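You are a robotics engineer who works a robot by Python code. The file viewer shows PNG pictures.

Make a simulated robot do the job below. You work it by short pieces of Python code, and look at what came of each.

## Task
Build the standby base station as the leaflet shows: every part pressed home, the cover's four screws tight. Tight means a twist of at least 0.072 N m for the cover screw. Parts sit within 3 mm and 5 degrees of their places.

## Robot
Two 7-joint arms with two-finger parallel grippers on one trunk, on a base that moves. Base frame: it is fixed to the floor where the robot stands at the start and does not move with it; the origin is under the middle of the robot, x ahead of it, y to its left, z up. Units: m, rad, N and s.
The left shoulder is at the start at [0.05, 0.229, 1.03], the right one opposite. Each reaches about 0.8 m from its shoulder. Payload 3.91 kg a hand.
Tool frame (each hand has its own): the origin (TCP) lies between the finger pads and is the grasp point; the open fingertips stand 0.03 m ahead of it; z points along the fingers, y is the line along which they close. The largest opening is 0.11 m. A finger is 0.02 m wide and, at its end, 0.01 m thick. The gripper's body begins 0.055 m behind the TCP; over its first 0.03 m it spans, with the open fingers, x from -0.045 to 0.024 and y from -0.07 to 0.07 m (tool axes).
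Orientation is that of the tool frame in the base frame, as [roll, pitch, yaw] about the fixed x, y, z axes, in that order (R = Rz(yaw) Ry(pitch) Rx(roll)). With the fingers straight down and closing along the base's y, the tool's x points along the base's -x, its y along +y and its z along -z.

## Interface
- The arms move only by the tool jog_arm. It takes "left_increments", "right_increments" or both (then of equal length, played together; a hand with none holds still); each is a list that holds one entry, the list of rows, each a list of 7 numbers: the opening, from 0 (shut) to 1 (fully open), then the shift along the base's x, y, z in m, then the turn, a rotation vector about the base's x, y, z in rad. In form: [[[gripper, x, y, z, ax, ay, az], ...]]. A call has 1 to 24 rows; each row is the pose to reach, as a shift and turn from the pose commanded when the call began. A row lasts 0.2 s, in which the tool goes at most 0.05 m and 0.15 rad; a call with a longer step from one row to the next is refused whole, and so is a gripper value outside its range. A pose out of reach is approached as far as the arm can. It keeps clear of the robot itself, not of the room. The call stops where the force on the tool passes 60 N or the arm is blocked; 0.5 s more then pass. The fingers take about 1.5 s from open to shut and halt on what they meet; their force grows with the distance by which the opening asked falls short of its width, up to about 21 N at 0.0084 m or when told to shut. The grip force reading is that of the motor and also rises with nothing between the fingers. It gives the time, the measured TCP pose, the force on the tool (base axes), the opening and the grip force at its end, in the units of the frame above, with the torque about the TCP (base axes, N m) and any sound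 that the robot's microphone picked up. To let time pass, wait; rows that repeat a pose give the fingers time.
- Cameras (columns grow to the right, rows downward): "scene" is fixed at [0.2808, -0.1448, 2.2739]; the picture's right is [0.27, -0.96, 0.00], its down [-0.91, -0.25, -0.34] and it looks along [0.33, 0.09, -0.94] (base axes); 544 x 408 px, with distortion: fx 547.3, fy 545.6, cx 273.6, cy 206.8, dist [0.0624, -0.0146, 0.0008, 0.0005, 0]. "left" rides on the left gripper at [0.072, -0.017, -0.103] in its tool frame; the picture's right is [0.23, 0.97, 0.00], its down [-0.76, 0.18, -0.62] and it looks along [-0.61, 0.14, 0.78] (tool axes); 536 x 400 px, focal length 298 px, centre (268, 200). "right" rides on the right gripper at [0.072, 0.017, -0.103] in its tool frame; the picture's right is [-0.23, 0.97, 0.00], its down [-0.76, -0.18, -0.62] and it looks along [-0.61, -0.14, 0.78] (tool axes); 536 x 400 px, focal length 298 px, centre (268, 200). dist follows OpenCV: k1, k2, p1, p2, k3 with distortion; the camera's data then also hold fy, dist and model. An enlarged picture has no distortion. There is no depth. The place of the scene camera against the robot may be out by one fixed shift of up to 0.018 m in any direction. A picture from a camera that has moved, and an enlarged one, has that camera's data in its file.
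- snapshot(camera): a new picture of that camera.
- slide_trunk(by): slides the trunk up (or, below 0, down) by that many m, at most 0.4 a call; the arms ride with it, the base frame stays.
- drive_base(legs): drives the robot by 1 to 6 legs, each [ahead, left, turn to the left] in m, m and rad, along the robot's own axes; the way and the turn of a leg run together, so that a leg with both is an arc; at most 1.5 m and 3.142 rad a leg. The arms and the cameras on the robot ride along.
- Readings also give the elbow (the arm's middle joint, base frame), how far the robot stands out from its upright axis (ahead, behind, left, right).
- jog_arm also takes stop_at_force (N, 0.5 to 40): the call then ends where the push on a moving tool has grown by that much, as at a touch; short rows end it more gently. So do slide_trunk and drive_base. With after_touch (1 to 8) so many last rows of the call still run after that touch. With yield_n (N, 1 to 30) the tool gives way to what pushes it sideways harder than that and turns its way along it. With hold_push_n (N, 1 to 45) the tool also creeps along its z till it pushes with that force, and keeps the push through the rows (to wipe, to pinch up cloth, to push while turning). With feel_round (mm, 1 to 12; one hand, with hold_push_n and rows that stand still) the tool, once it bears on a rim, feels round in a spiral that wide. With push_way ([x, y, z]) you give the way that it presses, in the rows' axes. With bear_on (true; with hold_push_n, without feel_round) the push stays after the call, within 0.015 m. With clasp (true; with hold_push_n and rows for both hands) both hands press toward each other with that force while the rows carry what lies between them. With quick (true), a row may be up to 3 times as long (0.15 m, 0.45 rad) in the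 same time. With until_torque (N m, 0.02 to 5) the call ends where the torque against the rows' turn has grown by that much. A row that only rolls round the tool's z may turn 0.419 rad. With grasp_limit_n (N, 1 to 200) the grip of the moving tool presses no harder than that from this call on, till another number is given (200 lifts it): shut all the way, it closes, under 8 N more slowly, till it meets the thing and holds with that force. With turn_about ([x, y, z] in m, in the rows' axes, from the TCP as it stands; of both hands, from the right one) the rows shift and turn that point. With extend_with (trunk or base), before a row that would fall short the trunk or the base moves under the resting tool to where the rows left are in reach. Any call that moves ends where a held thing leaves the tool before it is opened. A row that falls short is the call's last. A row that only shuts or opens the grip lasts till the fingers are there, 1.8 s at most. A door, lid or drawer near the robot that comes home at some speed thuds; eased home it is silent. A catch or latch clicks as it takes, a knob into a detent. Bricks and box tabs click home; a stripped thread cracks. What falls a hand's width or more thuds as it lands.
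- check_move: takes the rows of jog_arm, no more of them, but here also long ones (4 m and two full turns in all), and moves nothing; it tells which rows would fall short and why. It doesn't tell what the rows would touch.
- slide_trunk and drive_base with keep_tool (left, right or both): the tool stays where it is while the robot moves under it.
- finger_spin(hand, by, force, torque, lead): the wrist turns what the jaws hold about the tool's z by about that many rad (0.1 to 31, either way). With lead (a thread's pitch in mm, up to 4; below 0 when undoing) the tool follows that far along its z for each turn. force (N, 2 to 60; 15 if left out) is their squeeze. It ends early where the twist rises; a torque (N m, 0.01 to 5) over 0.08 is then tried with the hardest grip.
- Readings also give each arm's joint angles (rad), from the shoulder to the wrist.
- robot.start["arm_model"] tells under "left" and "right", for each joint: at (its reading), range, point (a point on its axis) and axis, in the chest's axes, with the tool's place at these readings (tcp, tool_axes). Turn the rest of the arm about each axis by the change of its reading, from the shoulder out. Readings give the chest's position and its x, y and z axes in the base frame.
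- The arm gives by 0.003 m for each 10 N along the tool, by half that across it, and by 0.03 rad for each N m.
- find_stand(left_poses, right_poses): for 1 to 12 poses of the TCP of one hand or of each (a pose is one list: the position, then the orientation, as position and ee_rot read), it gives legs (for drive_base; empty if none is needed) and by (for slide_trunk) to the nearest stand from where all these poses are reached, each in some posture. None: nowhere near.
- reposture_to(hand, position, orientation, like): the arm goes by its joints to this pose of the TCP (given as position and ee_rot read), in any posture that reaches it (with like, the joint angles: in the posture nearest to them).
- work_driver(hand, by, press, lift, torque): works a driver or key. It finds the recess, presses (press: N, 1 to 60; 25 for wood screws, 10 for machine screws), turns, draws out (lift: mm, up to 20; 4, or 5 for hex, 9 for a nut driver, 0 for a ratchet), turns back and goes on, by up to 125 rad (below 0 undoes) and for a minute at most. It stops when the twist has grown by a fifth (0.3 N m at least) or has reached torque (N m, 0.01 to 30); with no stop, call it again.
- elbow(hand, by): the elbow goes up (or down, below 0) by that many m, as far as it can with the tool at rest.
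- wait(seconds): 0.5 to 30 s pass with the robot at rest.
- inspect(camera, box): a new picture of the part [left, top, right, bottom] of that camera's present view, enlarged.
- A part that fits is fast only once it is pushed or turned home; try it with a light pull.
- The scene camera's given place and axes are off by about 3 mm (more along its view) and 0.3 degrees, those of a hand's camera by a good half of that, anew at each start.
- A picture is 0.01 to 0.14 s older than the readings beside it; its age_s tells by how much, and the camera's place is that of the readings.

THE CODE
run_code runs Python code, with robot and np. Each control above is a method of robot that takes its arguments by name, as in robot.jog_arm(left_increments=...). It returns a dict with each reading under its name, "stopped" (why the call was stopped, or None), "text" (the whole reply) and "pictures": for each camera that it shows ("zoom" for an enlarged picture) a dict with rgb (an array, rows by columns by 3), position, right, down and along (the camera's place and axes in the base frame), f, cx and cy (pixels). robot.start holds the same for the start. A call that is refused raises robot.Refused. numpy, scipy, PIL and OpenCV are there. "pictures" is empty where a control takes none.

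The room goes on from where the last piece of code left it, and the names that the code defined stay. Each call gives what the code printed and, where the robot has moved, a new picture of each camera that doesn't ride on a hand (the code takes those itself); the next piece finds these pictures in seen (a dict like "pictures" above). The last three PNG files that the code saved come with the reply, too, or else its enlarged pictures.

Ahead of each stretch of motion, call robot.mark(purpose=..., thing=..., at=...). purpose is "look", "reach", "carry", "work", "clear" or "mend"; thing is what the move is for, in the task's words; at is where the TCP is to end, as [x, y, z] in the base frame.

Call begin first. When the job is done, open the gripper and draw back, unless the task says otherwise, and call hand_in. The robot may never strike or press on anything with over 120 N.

Request:
begin()

```text
The code runs in /workdir/runs/start0.
time: 0.0
left_position: [0.3734, 0.1837, 1.0805]
left_ee_rot: [3.141, -0.001, 3.14]
left_force: [-0.2, -0.2, 1.2]
left_ft_torque: [0.01, -0.03, -0.03]
left_gripper_width: 0.1101
left_grasp_force: 0.1
left_joint angles: [2.002, 0.759, -1.306, 1.82, 2.056, -2.011, 1.215]
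left_elbow: [0.2641, 0.4259, 1.1324]
right_position: [0.4539, -0.2661, 1.0951]
right_ee_rot: [-3.141, 0.0, -3.142]
right_force: [-0.4, -0.2, 0.2]
right_ft_torque: [0.0, 0.0, 0.0]
right_gripper_width: 0.11
right_grasp_force: 0.0
right_joint angles: [2.122, 0.798, -1.553, 1.47, -1.204, 2.011, -2.384]
right_elbow: [0.2464, -0.4396, 1.1499]
trunk travel left (down, up): [-0.25, 0.253]
robot x, y, heading: [-0.0004, 0.002, -0.0]
stands out: [0.502, 0.295, 0.496, 0.5]
chest position: [0.0, -0.0002, 1.0298]
chest axes: [[1.0, 0.0, 0.0], [0.0, 1.0, 0.0], [0.0, 0.0, 1.0]]
at 0 s; pictures: scene
```

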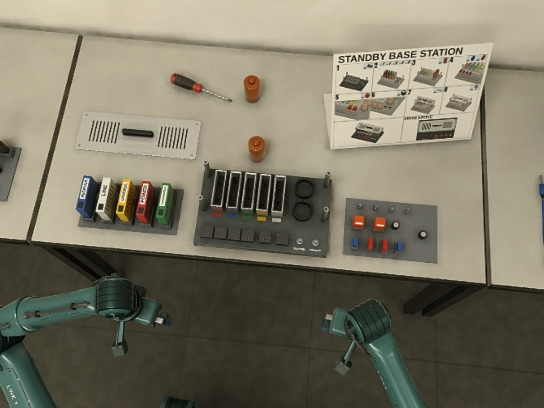

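```python
import cv2
from PIL import Image
def save(p,name):
    Image.fromarray(np.asarray(p['rgb']).astype(np.uint8)).save(name)
print(robot.start.keys())
r=robot.inspect(camera='scene',box=[320,35,500,155])
print(r['text'])
print({k:(v if k!='rgb' else v.shape) for k,v in r['pictures']['zoom'].items()})
save(r['pictures']['zoom'],'leaf.png')
```

```text
dict_keys(['stopped', 'text', 'time', 'left_position', 'left_ee_rot', 'left_force', 'left_ft_torque', 'left_gripper_width', 'left_grasp_force', 'left_joint angles', 'left_elbow', 'right_position', 'right_ee_rot', 'right_force', 'right_ft_torque', 'right_gripper_width', 'right_grasp_force', 'right_joint angles', 'right_elbow', 'trunk travel left (down, up)', 'robot x, y, heading', 'stands out', 'chest position', 'chest axes', 'pictures', 'arm_model'])
3.06 times; it has an f, cx and cy of its own
{'position': array([ 0.2808, -0.1448,  2.2739]), 'right': array([ 0.2652, -0.9642,  0.    ]), 'down': array([-0.9061, -0.2492, -0.3419]), 'along': array([ 0.3296,  0.0907, -0.9397]), 'f': 1674.6, 'cx': -141.2, 'cy': 545.5, 'age_s': 0.042, 'rgb': (410, 544, 3)}
at 0 s; pictures: leaf.png
```

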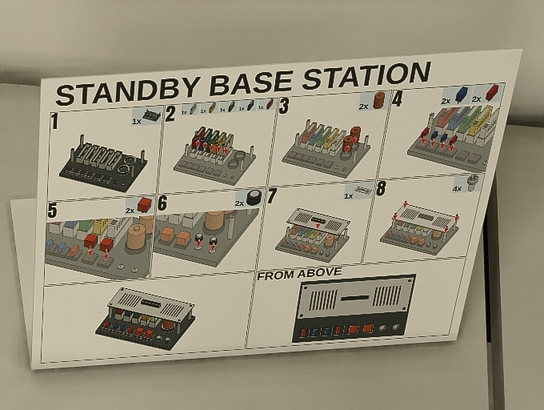

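```python
def zoom(cam,box,name=None,up=1):
    r=robot.inspect(camera=cam,box=box)
    p=r['pictures']['zoom']
    if name:
        im=Image.fromarray(np.asarray(p['rgb']).astype(np.uint8))
        if up!=1: im=im.resize((int(im.width*up),int(im.height*up)),Image.LANCZOS)
        im.save(name)
    return p
a=zoom('scene',[328,58,418,126],'a.png',2)
b=zoom('scene',[400,45,490,113],'b.png',2)
c=zoom('scene',[390,90,480,158],'c.png',2)
```

```text
at 0 s; pictures: a.png, b.png, c.png
```

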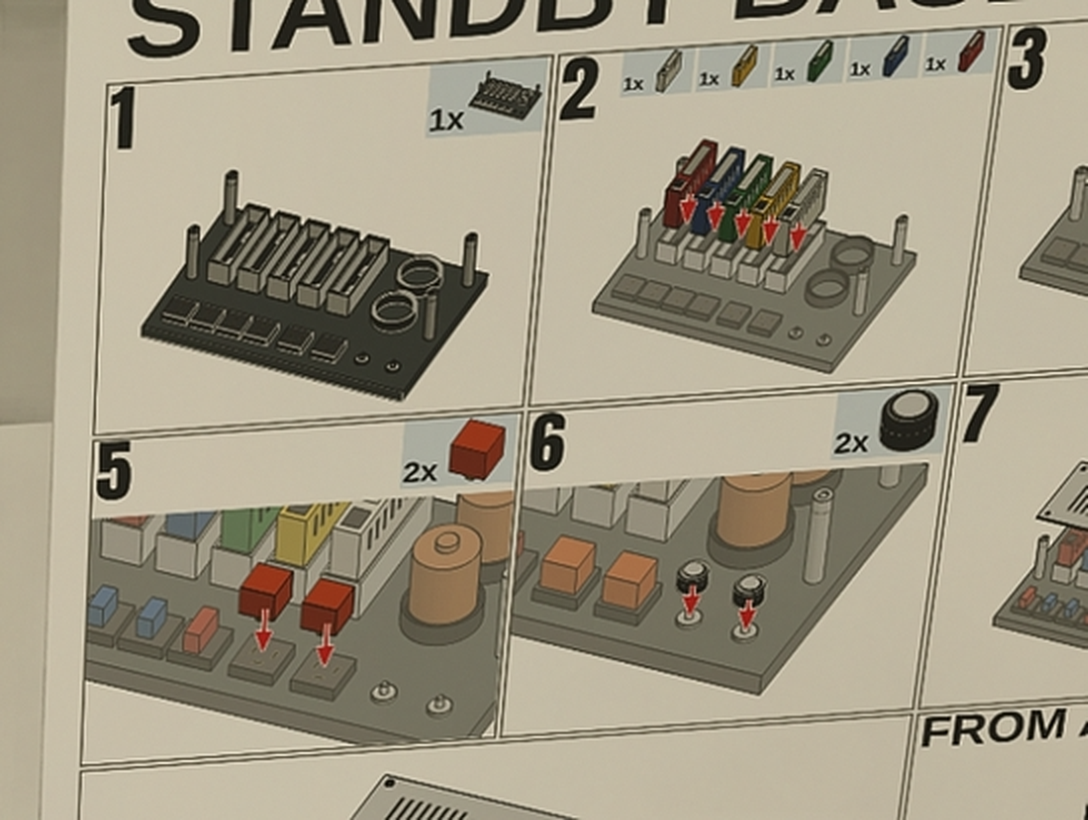

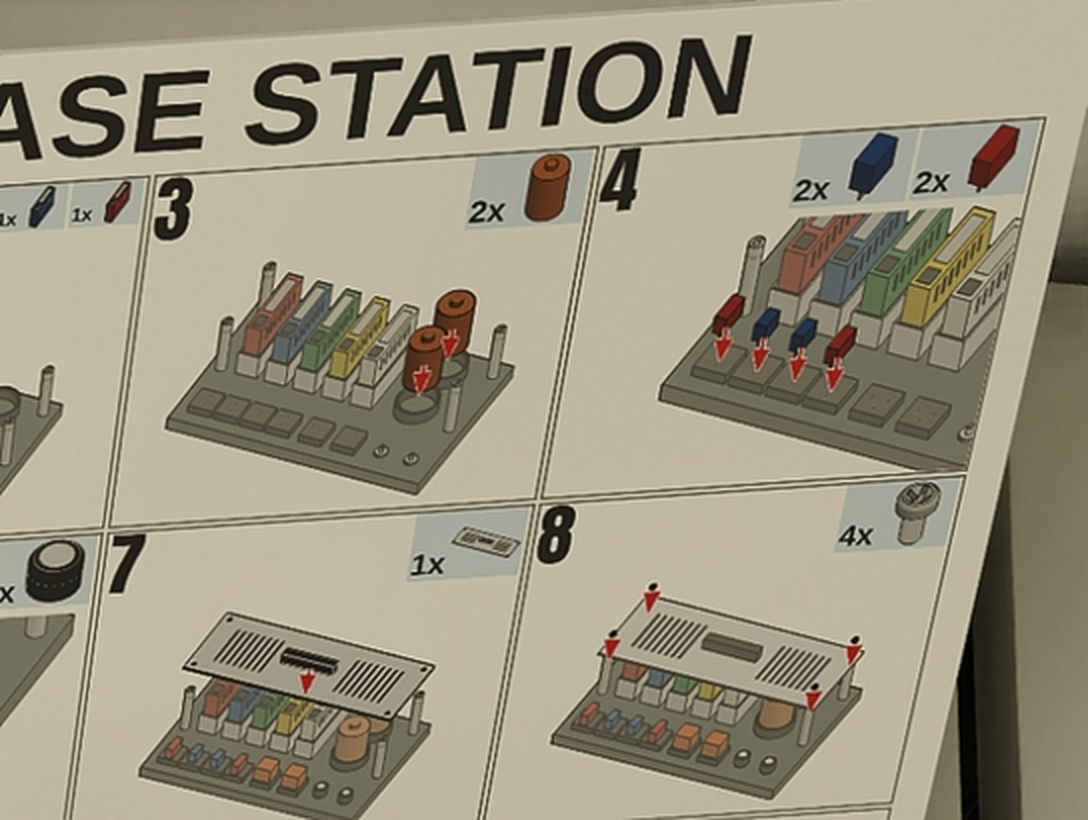

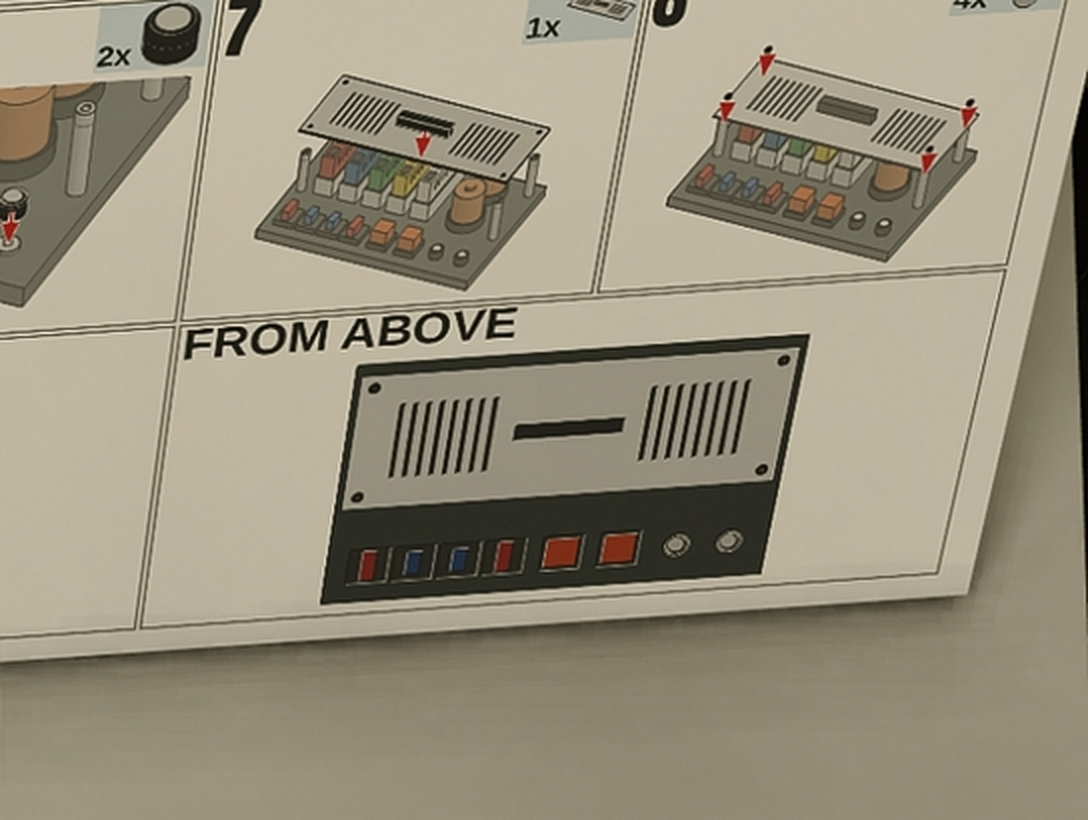

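```python
a=zoom('scene',[185,150,340,266],'a.png',2)
b=zoom('scene',[340,185,444,266],'b.png',2)
c=zoom('scene',[72,160,192,245],'c.png',2)
```

```text
at 0 s; pictures: a.png, b.png, c.png
```

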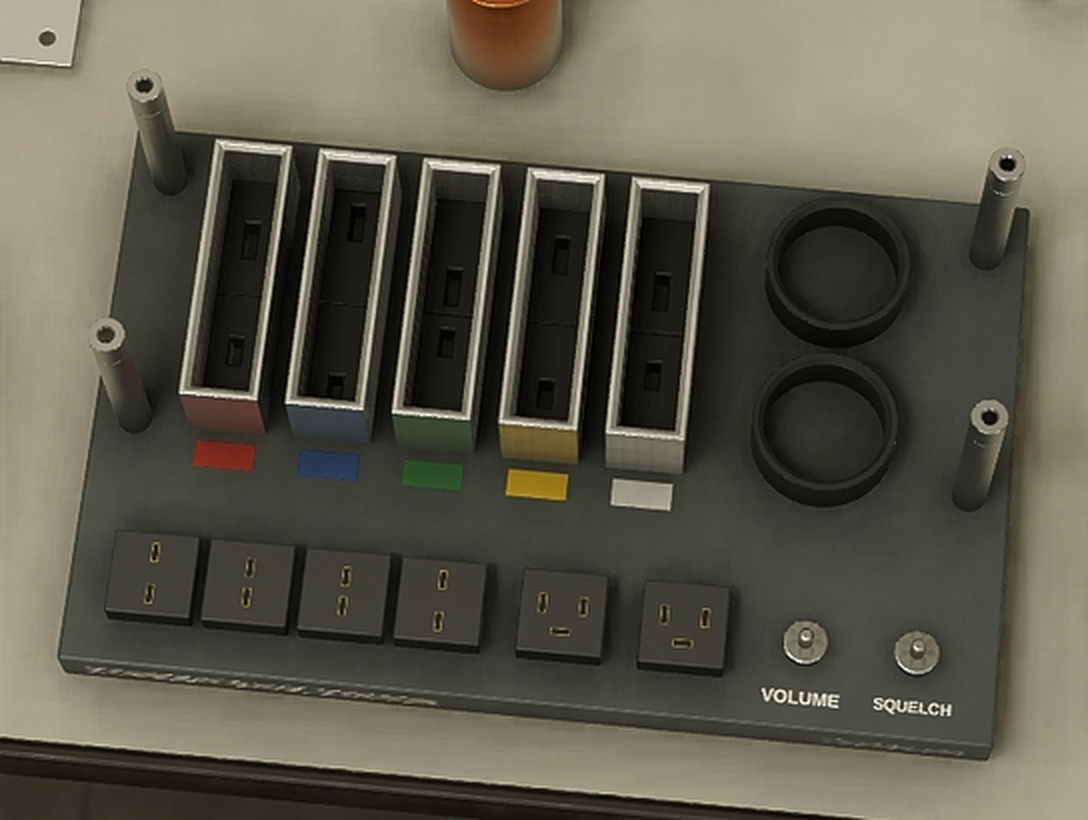

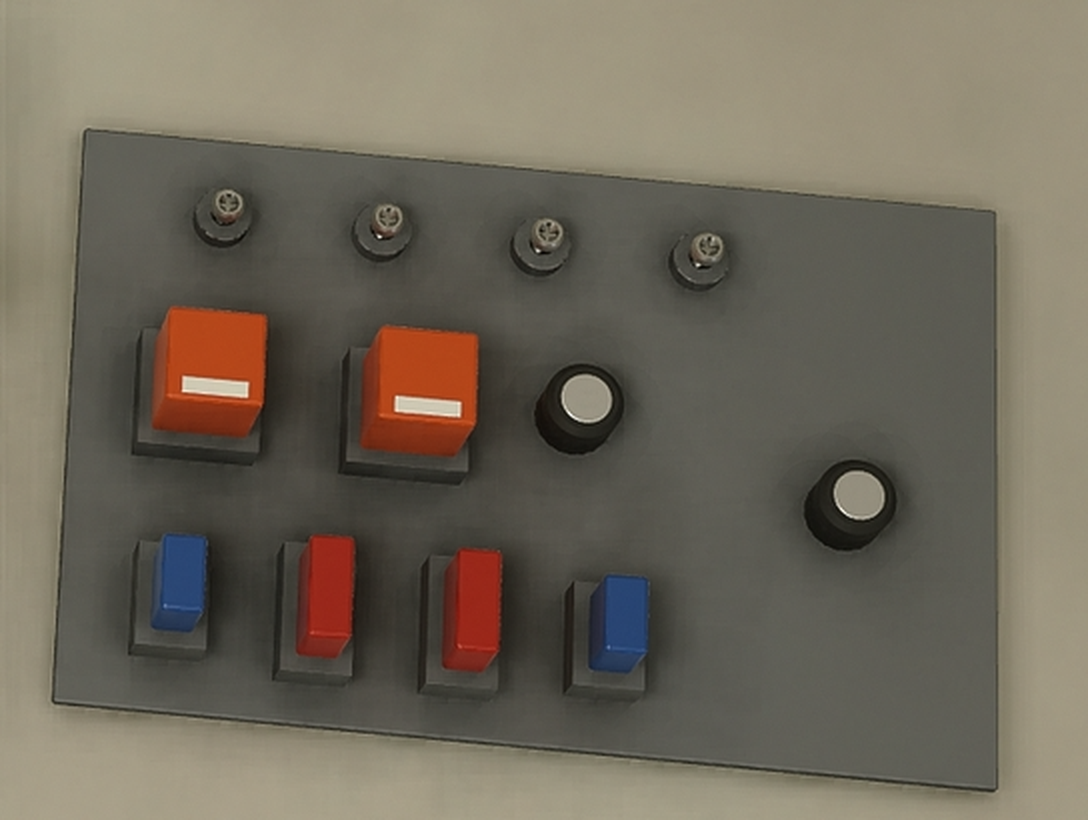

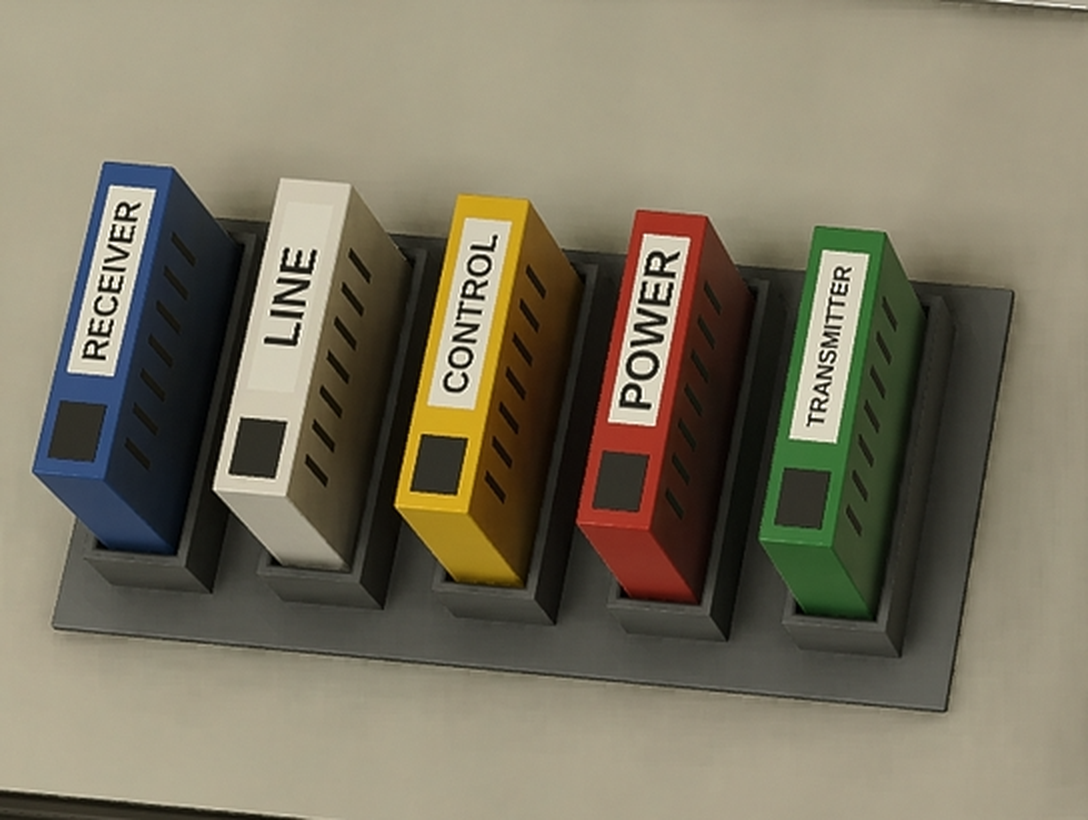

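```python
a=zoom('scene',[68,90,208,180],'a.png',2)
b=zoom('scene',[160,60,280,170],'b.png',2)
c=zoom('scene',[328,100,408,156],'c.png',2)
```

```text
at 0 s; pictures: a.png, b.png, c.png
```

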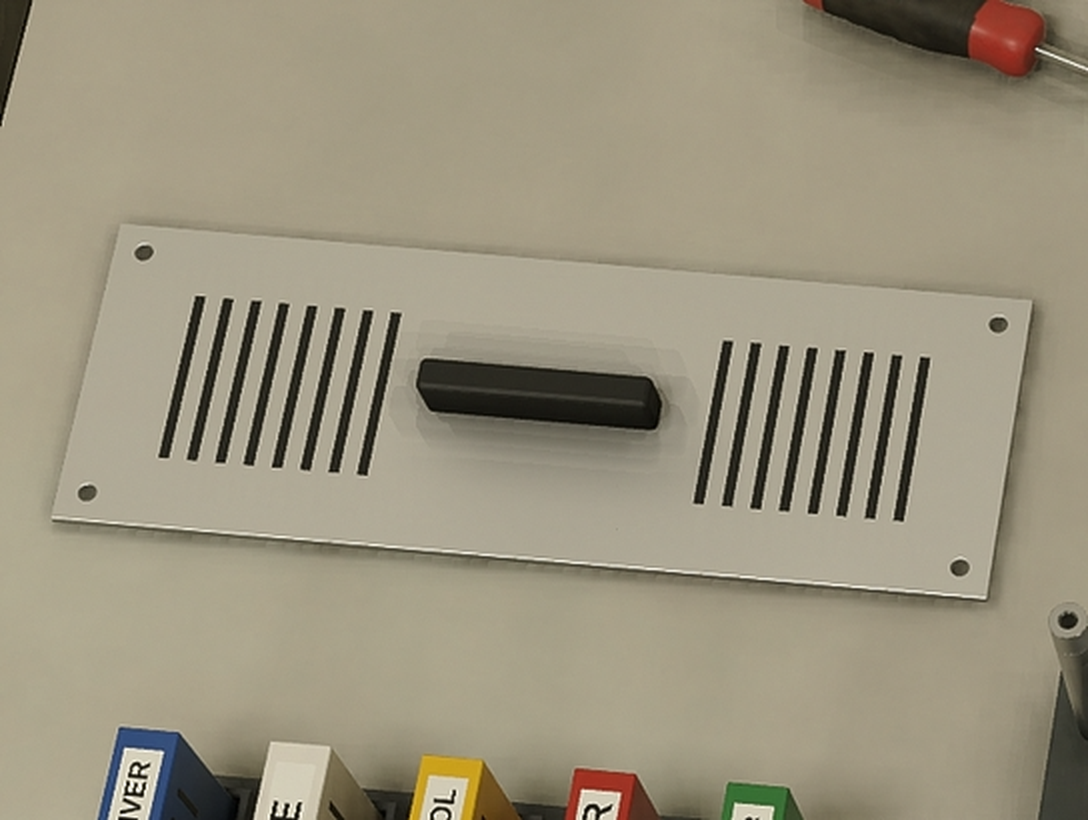

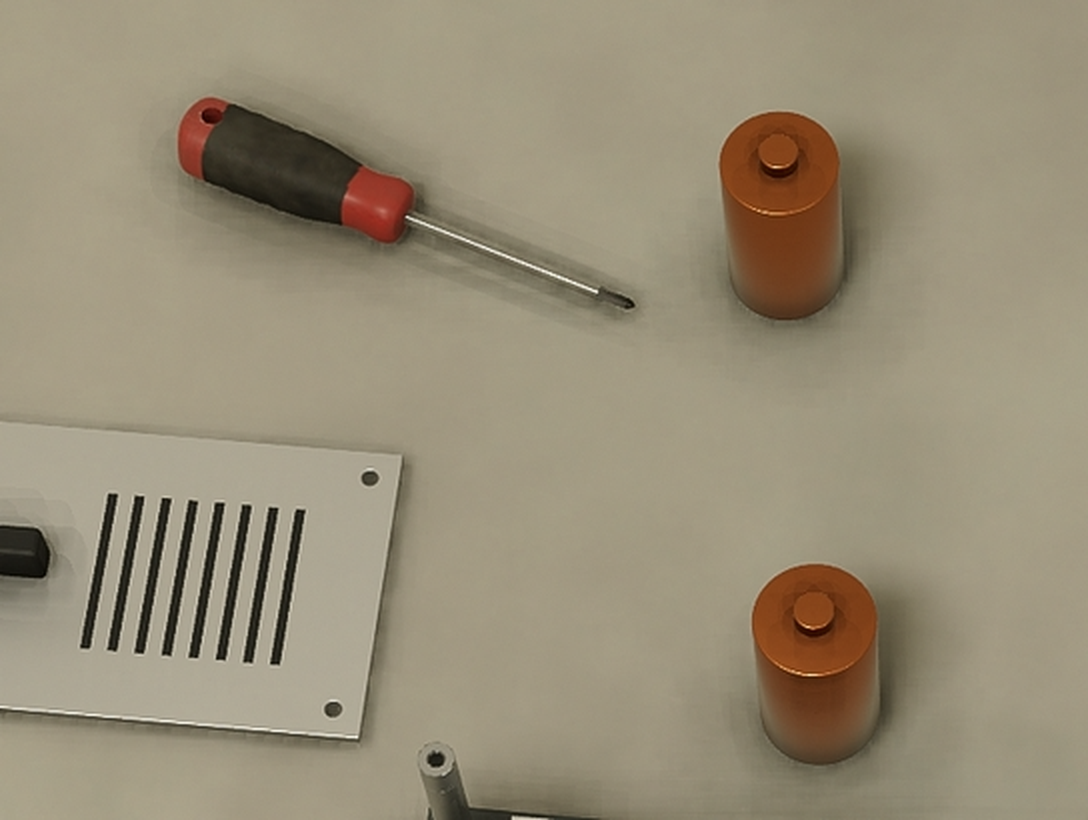

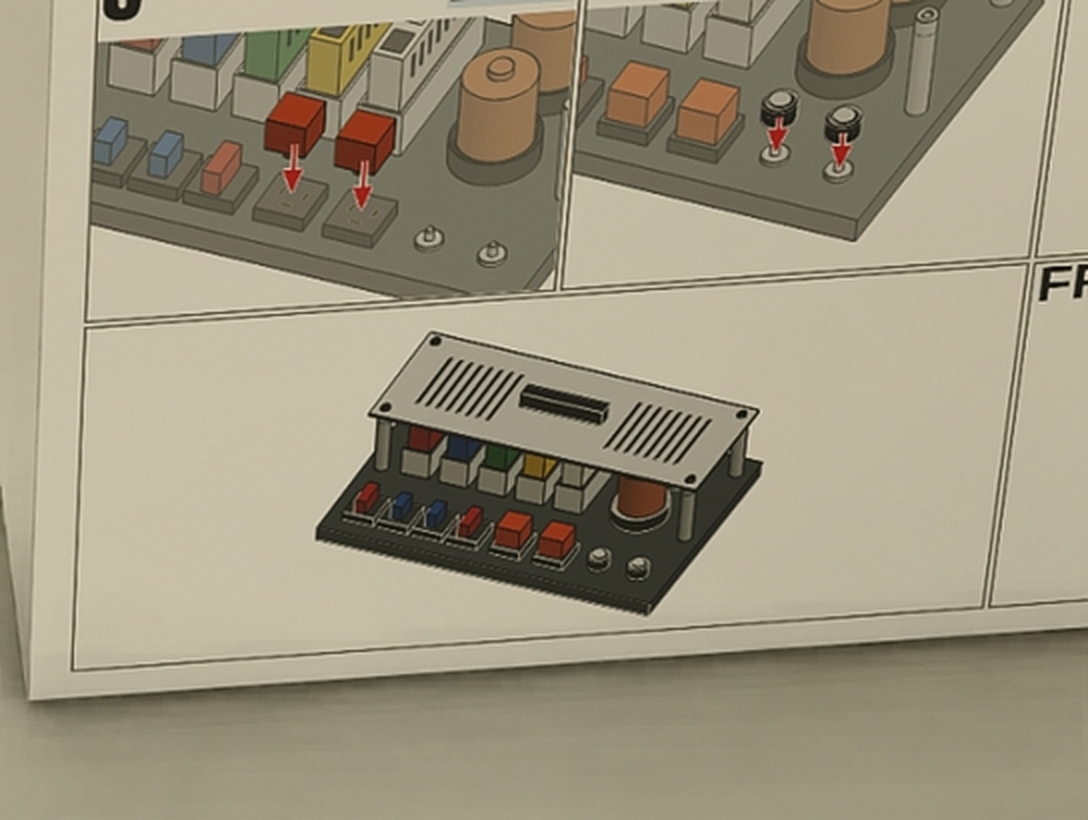

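```python
L0=robot.snapshot(camera='left')['pictures']['left']
R0=robot.snapshot(camera='right')['pictures']['right']
S0=robot.snapshot(camera='scene')['pictures']['scene']
def sv(p,name,up=2):
    im=Image.fromarray(np.asarray(p['rgb']).astype(np.uint8))
    if up!=1: im=im.resize((int(im.width*up),int(im.height*up)),Image.LANCZOS)
    im.save(name)
sv(L0,'a.png');sv(R0,'b.png');sv(S0,'c.png')
for p in (L0,R0,S0): print({k:v for k,v in p.items() if k!='rgb'})
print(robot.start['arm_model'])
```

```text
{'position': array([0.3012, 0.1662, 1.1846]), 'right': array([-0.2274,  0.9738,  0.0012]), 'down': array([0.7616, 0.1772, 0.6232]), 'along': array([ 0.6067,  0.1427, -0.7821]), 'f': 298.0, 'cx': 268.0, 'cy': 200.0, 'age_s': 0.026}
{'position': array([ 0.3845, -0.2506,  1.2   ]), 'right': array([ 2.281e-01,  9.737e-01, -7.000e-04]), 'down': array([ 0.7616, -0.1779,  0.6232]), 'along': array([ 0.6066, -0.1426, -0.7821]), 'f': 298.0, 'cx': 268.0, 'cy': 200.0, 'age_s': 0.03}
{'position': array([ 0.2808, -0.1448,  2.2739]), 'right': array([ 0.2652, -0.9642,  0.    ]), 'down': array([-0.9061, -0.2492, -0.3419]), 'along': array([ 0.3296,  0.0907, -0.9397]), 'f': 547.3, 'cx': 273.6, 'cy': 206.8, 'fy': 545.6, 'dist': array([ 0.0624, -0.0146,  0.0008,  0.0005,  0.    ]), 'model': 'radial', 'age_s': 0.042}
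{'left': {'at': [2.00224, 0.75922, -1.30568, 1.82073, 2.05565, -2.0101, 1.21562], 'range': [[-1.15192, 2.96706], [-0.40143, 2.56563], [-2.56563, 2.56563], [0.03491, 2.51327], [-2.86234, 2.86234], [-2.00713, 2.00713], [-3.00197, 3.00197]], 'point': [[0.05, 0.1646, 0.0], [0.05, 0.229, 0.0], [0.1113, 0.293, 0.0282], [0.2641, 0.4284, 0.1044], [0.3096, 0.3568, 0.1536], [0.374, 0.1837, 0.2402], [0.374, 0.1837, 0.1852]], 'axis': [[0.0, -1.0, 0.0], [-0.4182, 0.0, 0.9084], [-0.6589, -0.6884, -0.3033], [0.5675, -0.1901, -0.8012], [-0.3155, 0.8485, -0.4248], [-0.9374, -0.3484, 0.0004], [0.0006, -0.0003, 1.0]], 'slides': [False, False, False, False, False, False, False], 'tcp': [0.3739, 0.1838, 0.0502], 'tool_axes': [[-1.0, -0.0006, 0.0006], [-0.0006, 1.0, 0.0003], [-0.0006, 0.0003, -1.0]]}, 'right': {'at': [2.12267, 0.79814, -1.55317, 1.47009, -1.20393, 2.00992, -2.38342], 'range': [[-1.15192, 2.96706], [-0.40143, 2.56563], [-2.56563, 2.56563], [0.03491, 2.51327], [-2.86234, 2.86234], [-2.00713, 2.00713], [-3.00197, 3.00197]], 'point': [[0.05, -0.1646, 0.0], [0.05, -0.229, 0.0], [0.1053, -0.2956, 0.034], [0.2463, -0.437, 0.1213], [0.32, -0.3929, 0.1686], [0.4541, -0.2659, 0.2553], [0.4541, -0.266, 0.2003]], 'axis': [[0.0, -1.0, 0.0], [0.5243, 0.0, -0.8516], [0.5945, -0.716, 0.366], [-0.5349, -0.0123, 0.8448], [0.6572, 0.6224, 0.4251], [-0.6876, 0.7261, -0.0001], [0.0001, -0.0001, -1.0]], 'slides': [False, False, False, False, False, False, False], 'tcp': [0.4541, -0.266, 0.0653], 'tool_axes': [[-1.0, 0.0, -0.0001], [0.0, 1.0, -0.0001], [0.0001, -0.0001, -1.0]]}}
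at 0 s; pictures: a.png, b.png, c.png
```

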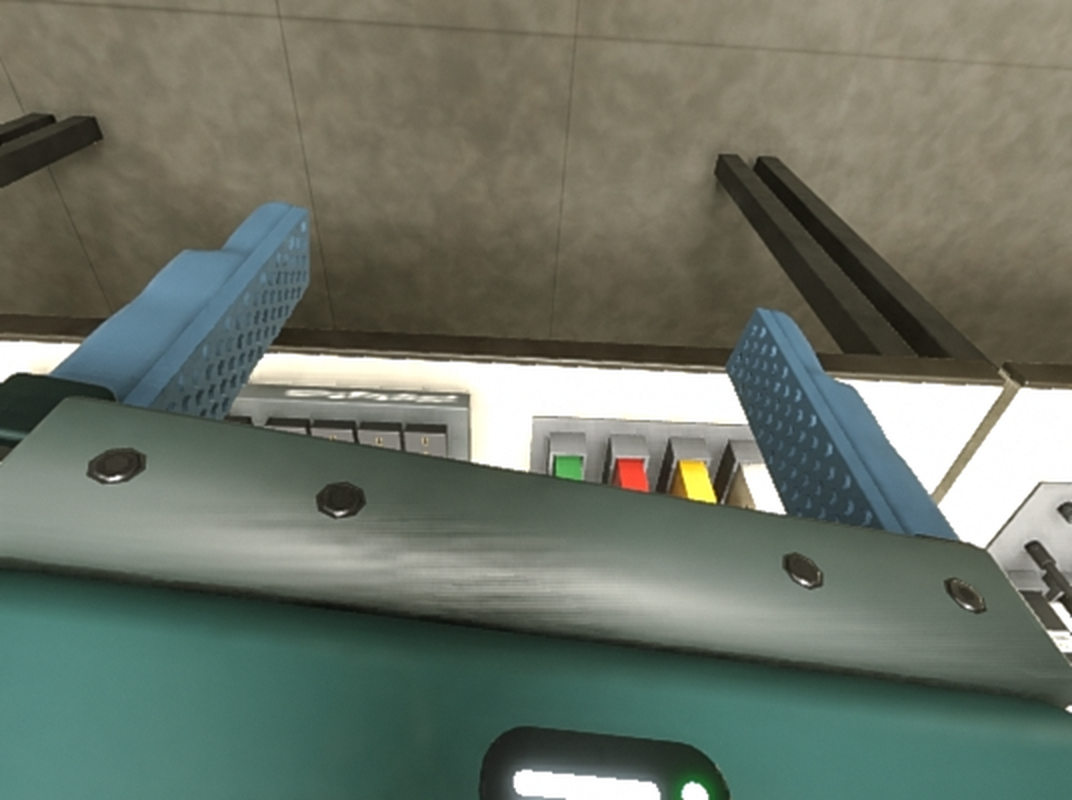

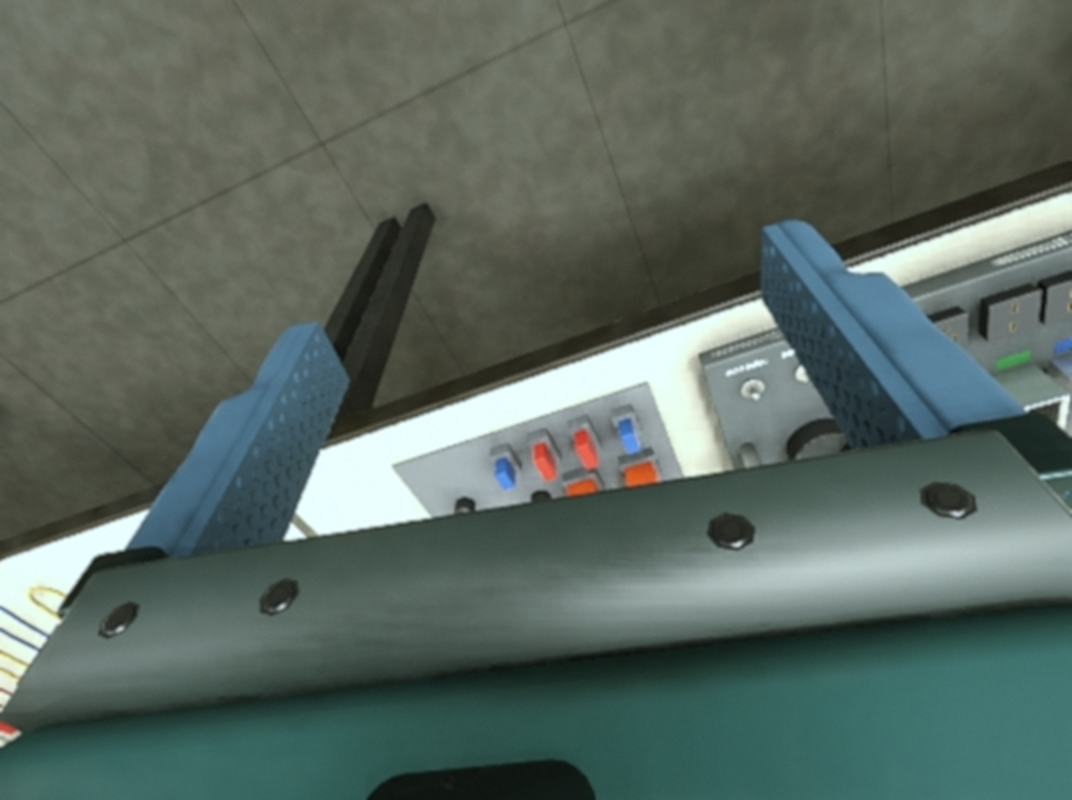

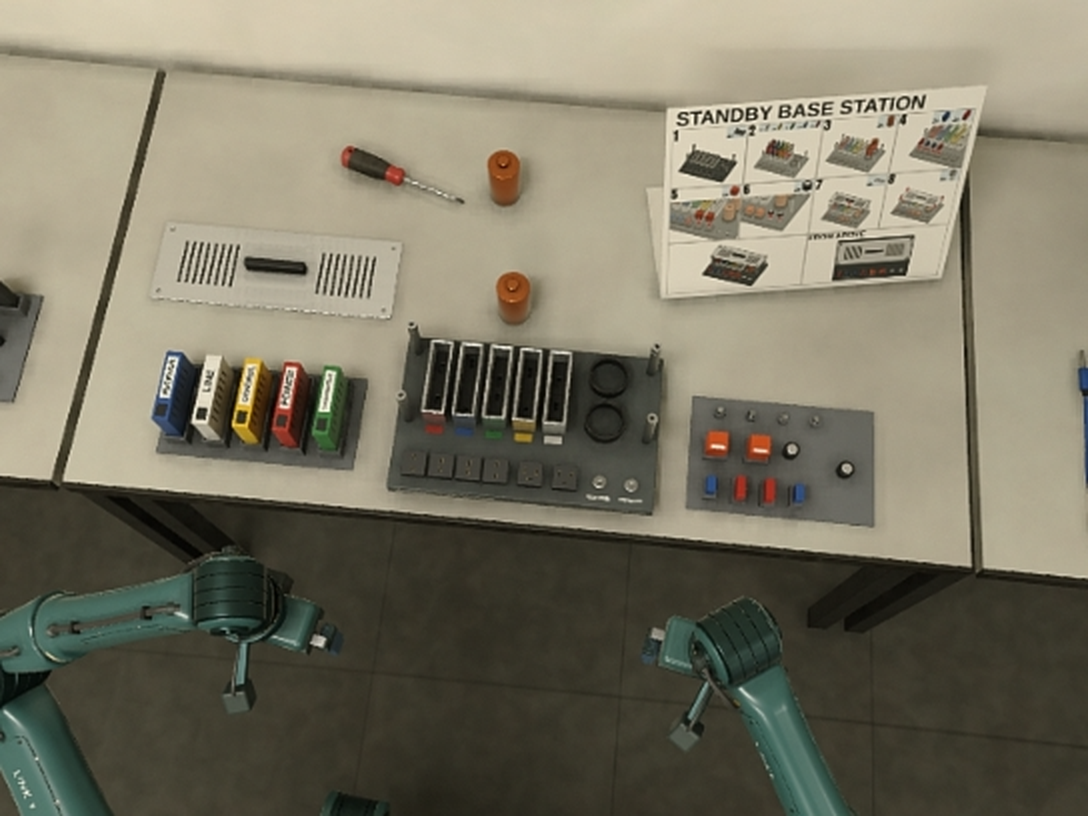

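```python
from scipy.spatial.transform import Rotation as Rot
from scipy.optimize import least_squares
def ray(p,u,v):
    f=p['f'];fy=p.get('fy',f)
    if 'dist' in p:
        K=np.array([[f,0,p['cx']],[0,fy,p['cy']],[0,0,1]])
        x,y=cv2.undistortPoints(np.array([[[u,v]]],float),K,np.array(p['dist'],float))[0,0]
    else:
        x=(u-p['cx'])/f;y=(v-p['cy'])/fy
    d=np.array(p['along'])+x*np.array(p['right'])+y*np.array(p['down'])
    return np.array(p['position'],float),d/np.linalg.norm(d)
def onz(p,u,v,z):
    o,d=ray(p,u,v);return o+d*(z-o[2])/d[2]
def proj(p,X):
    X=np.asarray(X,float)-p['position']
    z=X@p['along'];x=X@p['right']/z;y=X@p['down']/z
    if 'dist' in p:
        k1,k2,p1,p2,k3=p['dist'];r2=x*x+y*y;s=1+k1*r2+k2*r2*r2+k3*r2**3
        x,y=x*s+2*p1*x*y+p2*(r2+2*x*x),y*s+p1*(r2+2*y*y)+2*p2*x*y
    return np.stack([p['cx']+p['f']*x,p['cy']+p.get('fy',p['f'])*y],-1)
def tri(obs):
    A=np.zeros((3,3));b=np.zeros(3);rs=[]
    for p,u,v in obs:
        o,d=ray(p,u,v);M=np.eye(3)-np.outer(d,d);A+=M;b+=M@o;rs.append((o,M))
    X=np.linalg.solve(A,b)
    return X,[round(1000*np.linalg.norm(M@(X-o)),2) for o,M in rs]
def U(u,v,up=2): # coordinates in the upscaled picture -> picture px
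    return (u+.5)/up-.5,(v+.5)/up-.5
zl=zoom('left',[110,160,380,280],'a.png',2)
zr=zoom('right',[185,130,425,280],'b.png',2)
zs1=zoom('scene',[150,180,280,270],'c.png',2)
for p in (zl,zr,zs1): print({k:(v if k!='rgb' else v.shape) for k,v in p.items()})
```

```text
{'position': array([0.3012, 0.1662, 1.1846]), 'right': array([-0.2274,  0.9738,  0.0012]), 'down': array([0.7616, 0.1772, 0.6232]), 'along': array([ 0.6067,  0.1427, -0.7821]), 'f': 591.5, 'cx': 313.7, 'cy': 160.3, 'age_s': 0.026, 'rgb': (400, 536, 3)}
{'position': array([ 0.3845, -0.2506,  1.2   ]), 'right': array([ 2.281e-01,  9.737e-01, -7.000e-04]), 'down': array([ 0.7616, -0.1779,  0.6232]), 'along': array([ 0.6066, -0.1426, -0.7821]), 'f': 665.5, 'cx': 185.4, 'cy': 188.8, 'age_s': 0.03, 'rgb': (400, 536, 3)}
{'position': array([ 0.2808, -0.1448,  2.2739]), 'right': array([ 0.2652, -0.9642,  0.    ]), 'down': array([-0.9061, -0.2492, -0.3419]), 'along': array([ 0.3296,  0.0907, -0.9397]), 'f': 2296.6, 'cx': 517.1, 'cy': 128.1, 'age_s': 0.042, 'rgb': (410, 544, 3)}
at 0 s; pictures: a.png, b.png, c.png
```

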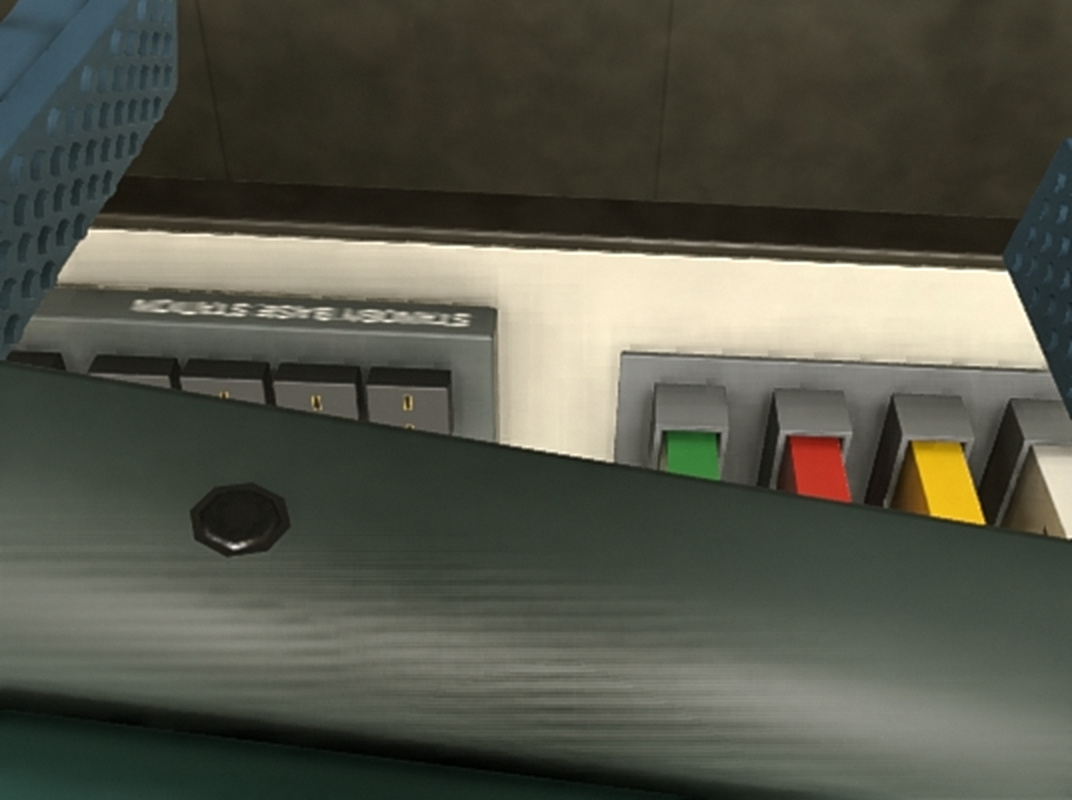

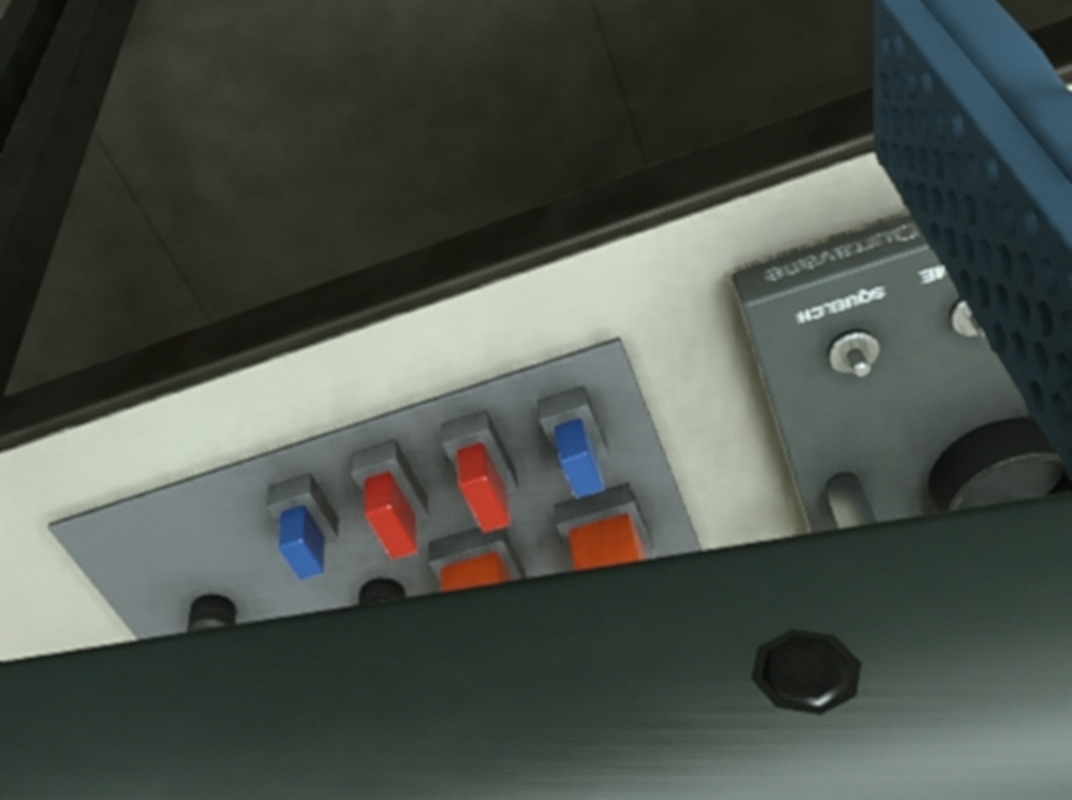

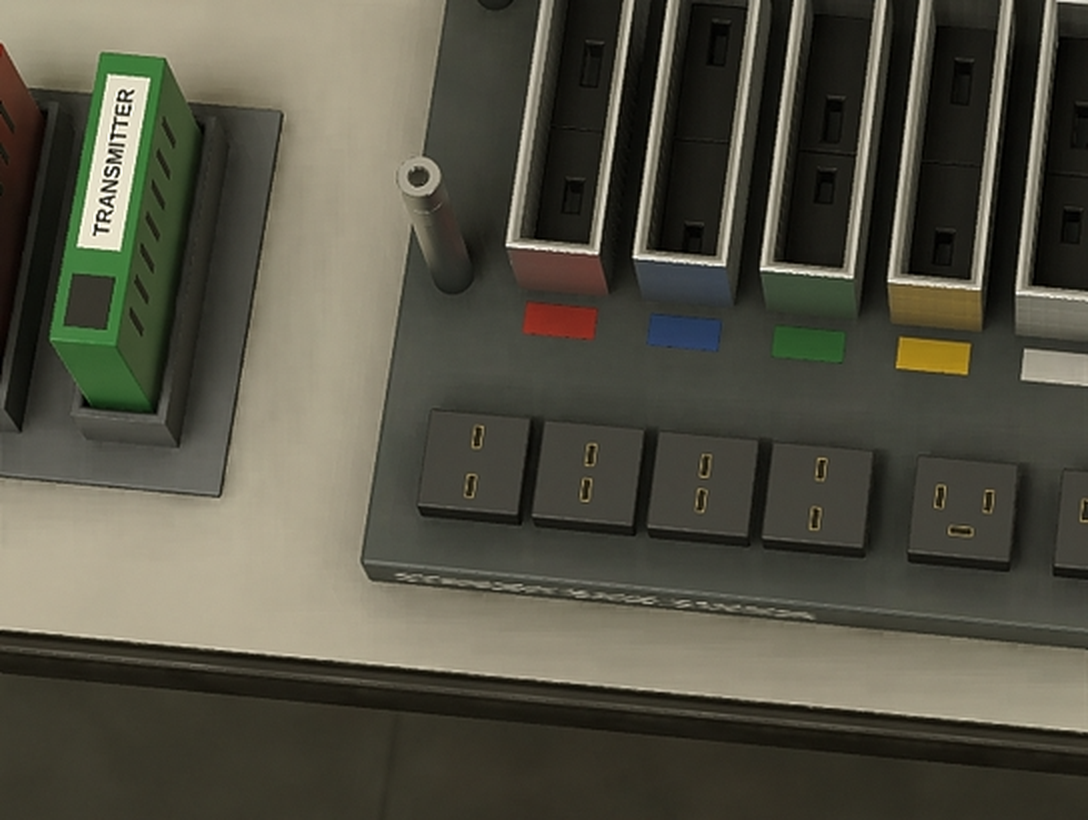

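```python
zb=zoom('scene',[185,150,340,266]); zt=zoom('scene',[340,185,444,266]); zm=zoom('scene',[72,160,192,245])
zc=zoom('scene',[68,90,208,180]); zd=zoom('scene',[160,60,280,170])
def T(*a): return tri([(p,*U(u,v)) for p,u,v in a])
print('rack corner',T((zl,621,352),(zs1,220,495)))
print('base corner top',T((zl,492,336),(zs1,361,562)))
print('base corner bottom',T((zl,497,309),(zs1,368,579)))
print('fuse slot',T((zl,408,402),(zs1,470,486)))
print('tray nl',T((zr,620,339),(zt,53,702)))
print('tray nr',T((zr,50,524),(zt,997,790)))
print('base nr top',T((zr,745,305),(zb,992,744)))
print('base nr bot',T((zr,733,273),(zb,989,759)))
print('shaft',T((zr,861,368),(zb,918,646)))
```

```text
rack corner (array([0.65404631, 0.24771891, 0.75515173]), [np.float64(2.08), np.float64(2.08)])
base corner top (array([0.63705182, 0.18633264, 0.78168508]), [np.float64(3.15), np.float64(3.15)])
base corner bottom (array([0.63653726, 0.18662595, 0.7627324 ]), [np.float64(2.91), np.float64(2.91)])
fuse slot (array([0.66740286, 0.15536678, 0.80009103]), [np.float64(3.1), np.float64(3.1)])
tray nl (array([ 0.72216791, -0.22669697,  0.7688104 ]), [np.float64(0.1), np.float64(0.1)])
tray nr (array([ 0.76533265, -0.48700891,  0.77282826]), [np.float64(1.5), np.float64(1.5)])
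base nr top (array([ 0.6998984 , -0.18103293,  0.79101906]), [np.float64(0.93), np.float64(0.93)])
base nr bot (array([ 0.69906042, -0.18152326,  0.77094359]), [np.float64(1.26), np.float64(1.26)])
shaft (array([ 0.72641163, -0.14309772,  0.80750421]), [np.float64(0.82), np.float64(0.82)])
at 0 s; pictures: 020_zoom.png, 021_zoom.png, 022_zoom.png
```

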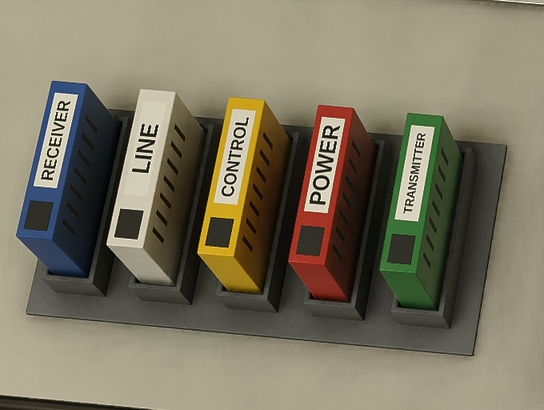

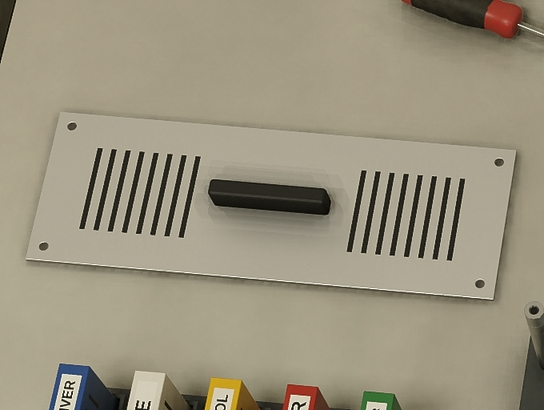

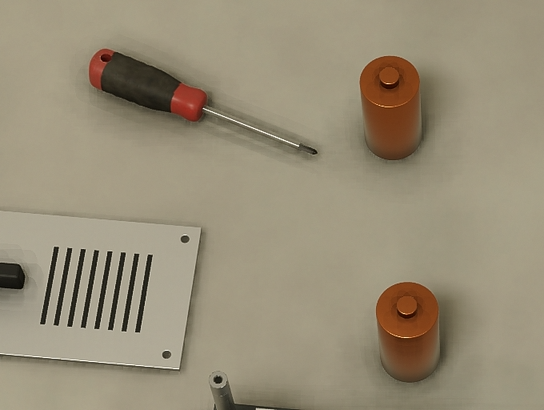

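```python
np.set_printoptions(precision=4,suppress=True)
def Z(p,u,v,z): return onz(p,*U(u,v),z)
# fit scene shift
corr=[((zl,621,352),(zs1,220,495)),((zl,492,336),(zs1,361,562)),((zl,497,309),(zs1,368,579)),((zl,408,402),(zs1,470,486)),
((zr,620,339),(zt,53,702)),((zr,50,524),(zt,997,790)),((zr,745,305),(zb,992,744)),((zr,733,273),(zb,989,759)),((zr,861,368),(zb,918,646))]
def sh(p,s):
    q=dict(p);q['position']=np.array(p['position'])+s;return q
def res(s,ret=False):
    out=[];Xs=[]
    for a,b in corr:
        o1,d1=ray(a[0],*U(*a[1:]));o2,d2=ray(sh(b[0],s),*U(*b[1:]))
        n=np.cross(d1,d2);n/=np.linalg.norm(n);out.append((o1-o2)@n/0.0015)
        Xs.append(tri([(a[0],*U(*a[1:])),(sh(b[0],s),*U(*b[1:]))])[0])
    Xs=np.array(Xs)
    out+= [(Xs[0,2]-Xs[4,2])/.003,(Xs[4,2]-Xs[5,2])/.003,(Xs[1,2]-Xs[6,2])/.003,(Xs[2,2]-Xs[7,2])/.003]
    out+=list(s/0.01)
    return Xs if ret else out
f=least_squares(res,np.zeros(3));print(f.x,np.round(f.fun,1));print(res(f.x,True))
s0=f.x
zt0=0.762
for n,p,u,v,z in [('base nl',zb,60,657,.782),('base nr',zb,992,744,.782),('base fr',zb,1029,209,.782),('base fl',zb,139,128,.782),
 ('cell1 bot',zd,818,705,zt0),('cell2 bot',zd,786,268,zt0),('drv tip',zd,633,305,zt0+.005),('drv end',zd,182,130,zt0+.015),
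 ('cov',zc,144,252,zt0+.003),('cov',zc,998,324,zt0+.003),('cov',zc,959,567,zt0+.003),('cov',zc,87,492,zt0+.003),
 ('rack',zm,53,626,zt0),('rack',zm,946,710,zt0),('rack',zm,1013,290,zt0),('tray',zt,86,129,zt0),('tray',zt,996,211,zt0),('tray',zt,997,790,zt0),('tray',zt,53,702,zt0)]:
    print(n,Z(sh(p,s0),u,v,z))
for u,v in [(65,484),(972,568),(165,70),(965,135),(660,298),(945,280)]: print(Z(sh(S0,s0),u,v,zt0))
```

```text
[-0.005  -0.0002 -0.0051] [-1.3 -2.2 -1.8 -2.  -0.8 -0.3 -0.3  0.1 -0.7 -5.4 -0.4 -4.  -3.8 -0.5
 -0.  -0.5]
[[ 0.6455  0.2448  0.7651]
 [ 0.6293  0.1846  0.7901]
 [ 0.6288  0.1848  0.7716]
 [ 0.6598  0.1542  0.8072]
 [ 0.7122 -0.2267  0.7813]
 [ 0.7562 -0.4828  0.7825]
 [ 0.6907 -0.1819  0.8022]
 [ 0.6898 -0.1824  0.7829]
 [ 0.7176 -0.1445  0.8168]]
base nl [0.6321 0.1871 0.782 ]
base nr [ 0.6963 -0.1822  0.782 ]
base fr [ 0.9252 -0.1432  0.782 ]
base fl [0.8617 0.2277 0.782 ]
cell1 bot [0.9533 0.0941 0.762 ]
cell2 bot [1.1462 0.1634 0.762 ]
drv tip [1.109  0.2196 0.767 ]
drv end [1.1342 0.427  0.777 ]
cov [0.9433 0.6384 0.765 ]
cov [1.0026 0.3017 0.765 ]
cov [0.8982 0.2833 0.765 ]
cov [0.8389 0.62   0.765 ]
rack [0.598  0.5269 0.762 ]
rack [0.6464 0.2463 0.762 ]
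rack [0.7866 0.2713 0.762 ]
tray [ 0.8885 -0.1979  0.762 ]
tray [ 0.9336 -0.4581  0.762 ]
tray [ 0.7629 -0.4872  0.762 ]
tray [ 0.7177 -0.2271  0.762 ]
[0.5213 0.6317 0.762 ]
[ 0.7412 -0.6239  0.762 ]
[1.2171 0.7622 0.762 ]
[ 1.4388 -0.5147  0.762 ]
[ 1.0315 -0.1143  0.762 ]
[ 1.1743 -0.5238  0.762 ]
at 0 s; pictures: none, as the robot has not moved
```

```python
a=zoom('scene',[60,250,400,408],'a.png',2)
b=zoom('right',[360,90,470,240],'b.png',2)
c=zoom('left',[20,90,190,220],'c.png',2)
print(robot.start['text'])
print([m for m in dir(robot) if not m.startswith('_')])
```

```text
time: 0.0
left_position: [0.3734, 0.1837, 1.0805]
left_ee_rot: [3.141, -0.001, 3.14]
left_force: [-0.2, -0.2, 1.2]
left_ft_torque: [0.01, -0.03, -0.03]
left_gripper_width: 0.1101
left_grasp_force: 0.1
left_joint angles: [2.002, 0.759, -1.306, 1.82, 2.056, -2.011, 1.215]
left_elbow: [0.2641, 0.4259, 1.1324]
right_position: [0.4539, -0.2661, 1.0951]
right_ee_rot: [-3.141, 0.0, -3.142]
right_force: [-0.4, -0.2, 0.2]
right_ft_torque: [0.0, 0.0, 0.0]
right_gripper_width: 0.11
right_grasp_force: 0.0
right_joint angles: [2.122, 0.798, -1.553, 1.47, -1.204, 2.011, -2.384]
right_elbow: [0.2464, -0.4396, 1.1499]
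trunk travel left (down, up): [-0.25, 0.253]
robot x, y, heading: [-0.0004, 0.002, -0.0]
stands out: [0.502, 0.295, 0.496, 0.5]
chest position: [0.0, -0.0002, 1.0298]
chest axes: [[1.0, 0.0, 0.0], [0.0, 1.0, 0.0], [0.0, 0.0, 1.0]]
['Refused', 'start']
at 0 s; pictures: a.png, b.png, c.png
```

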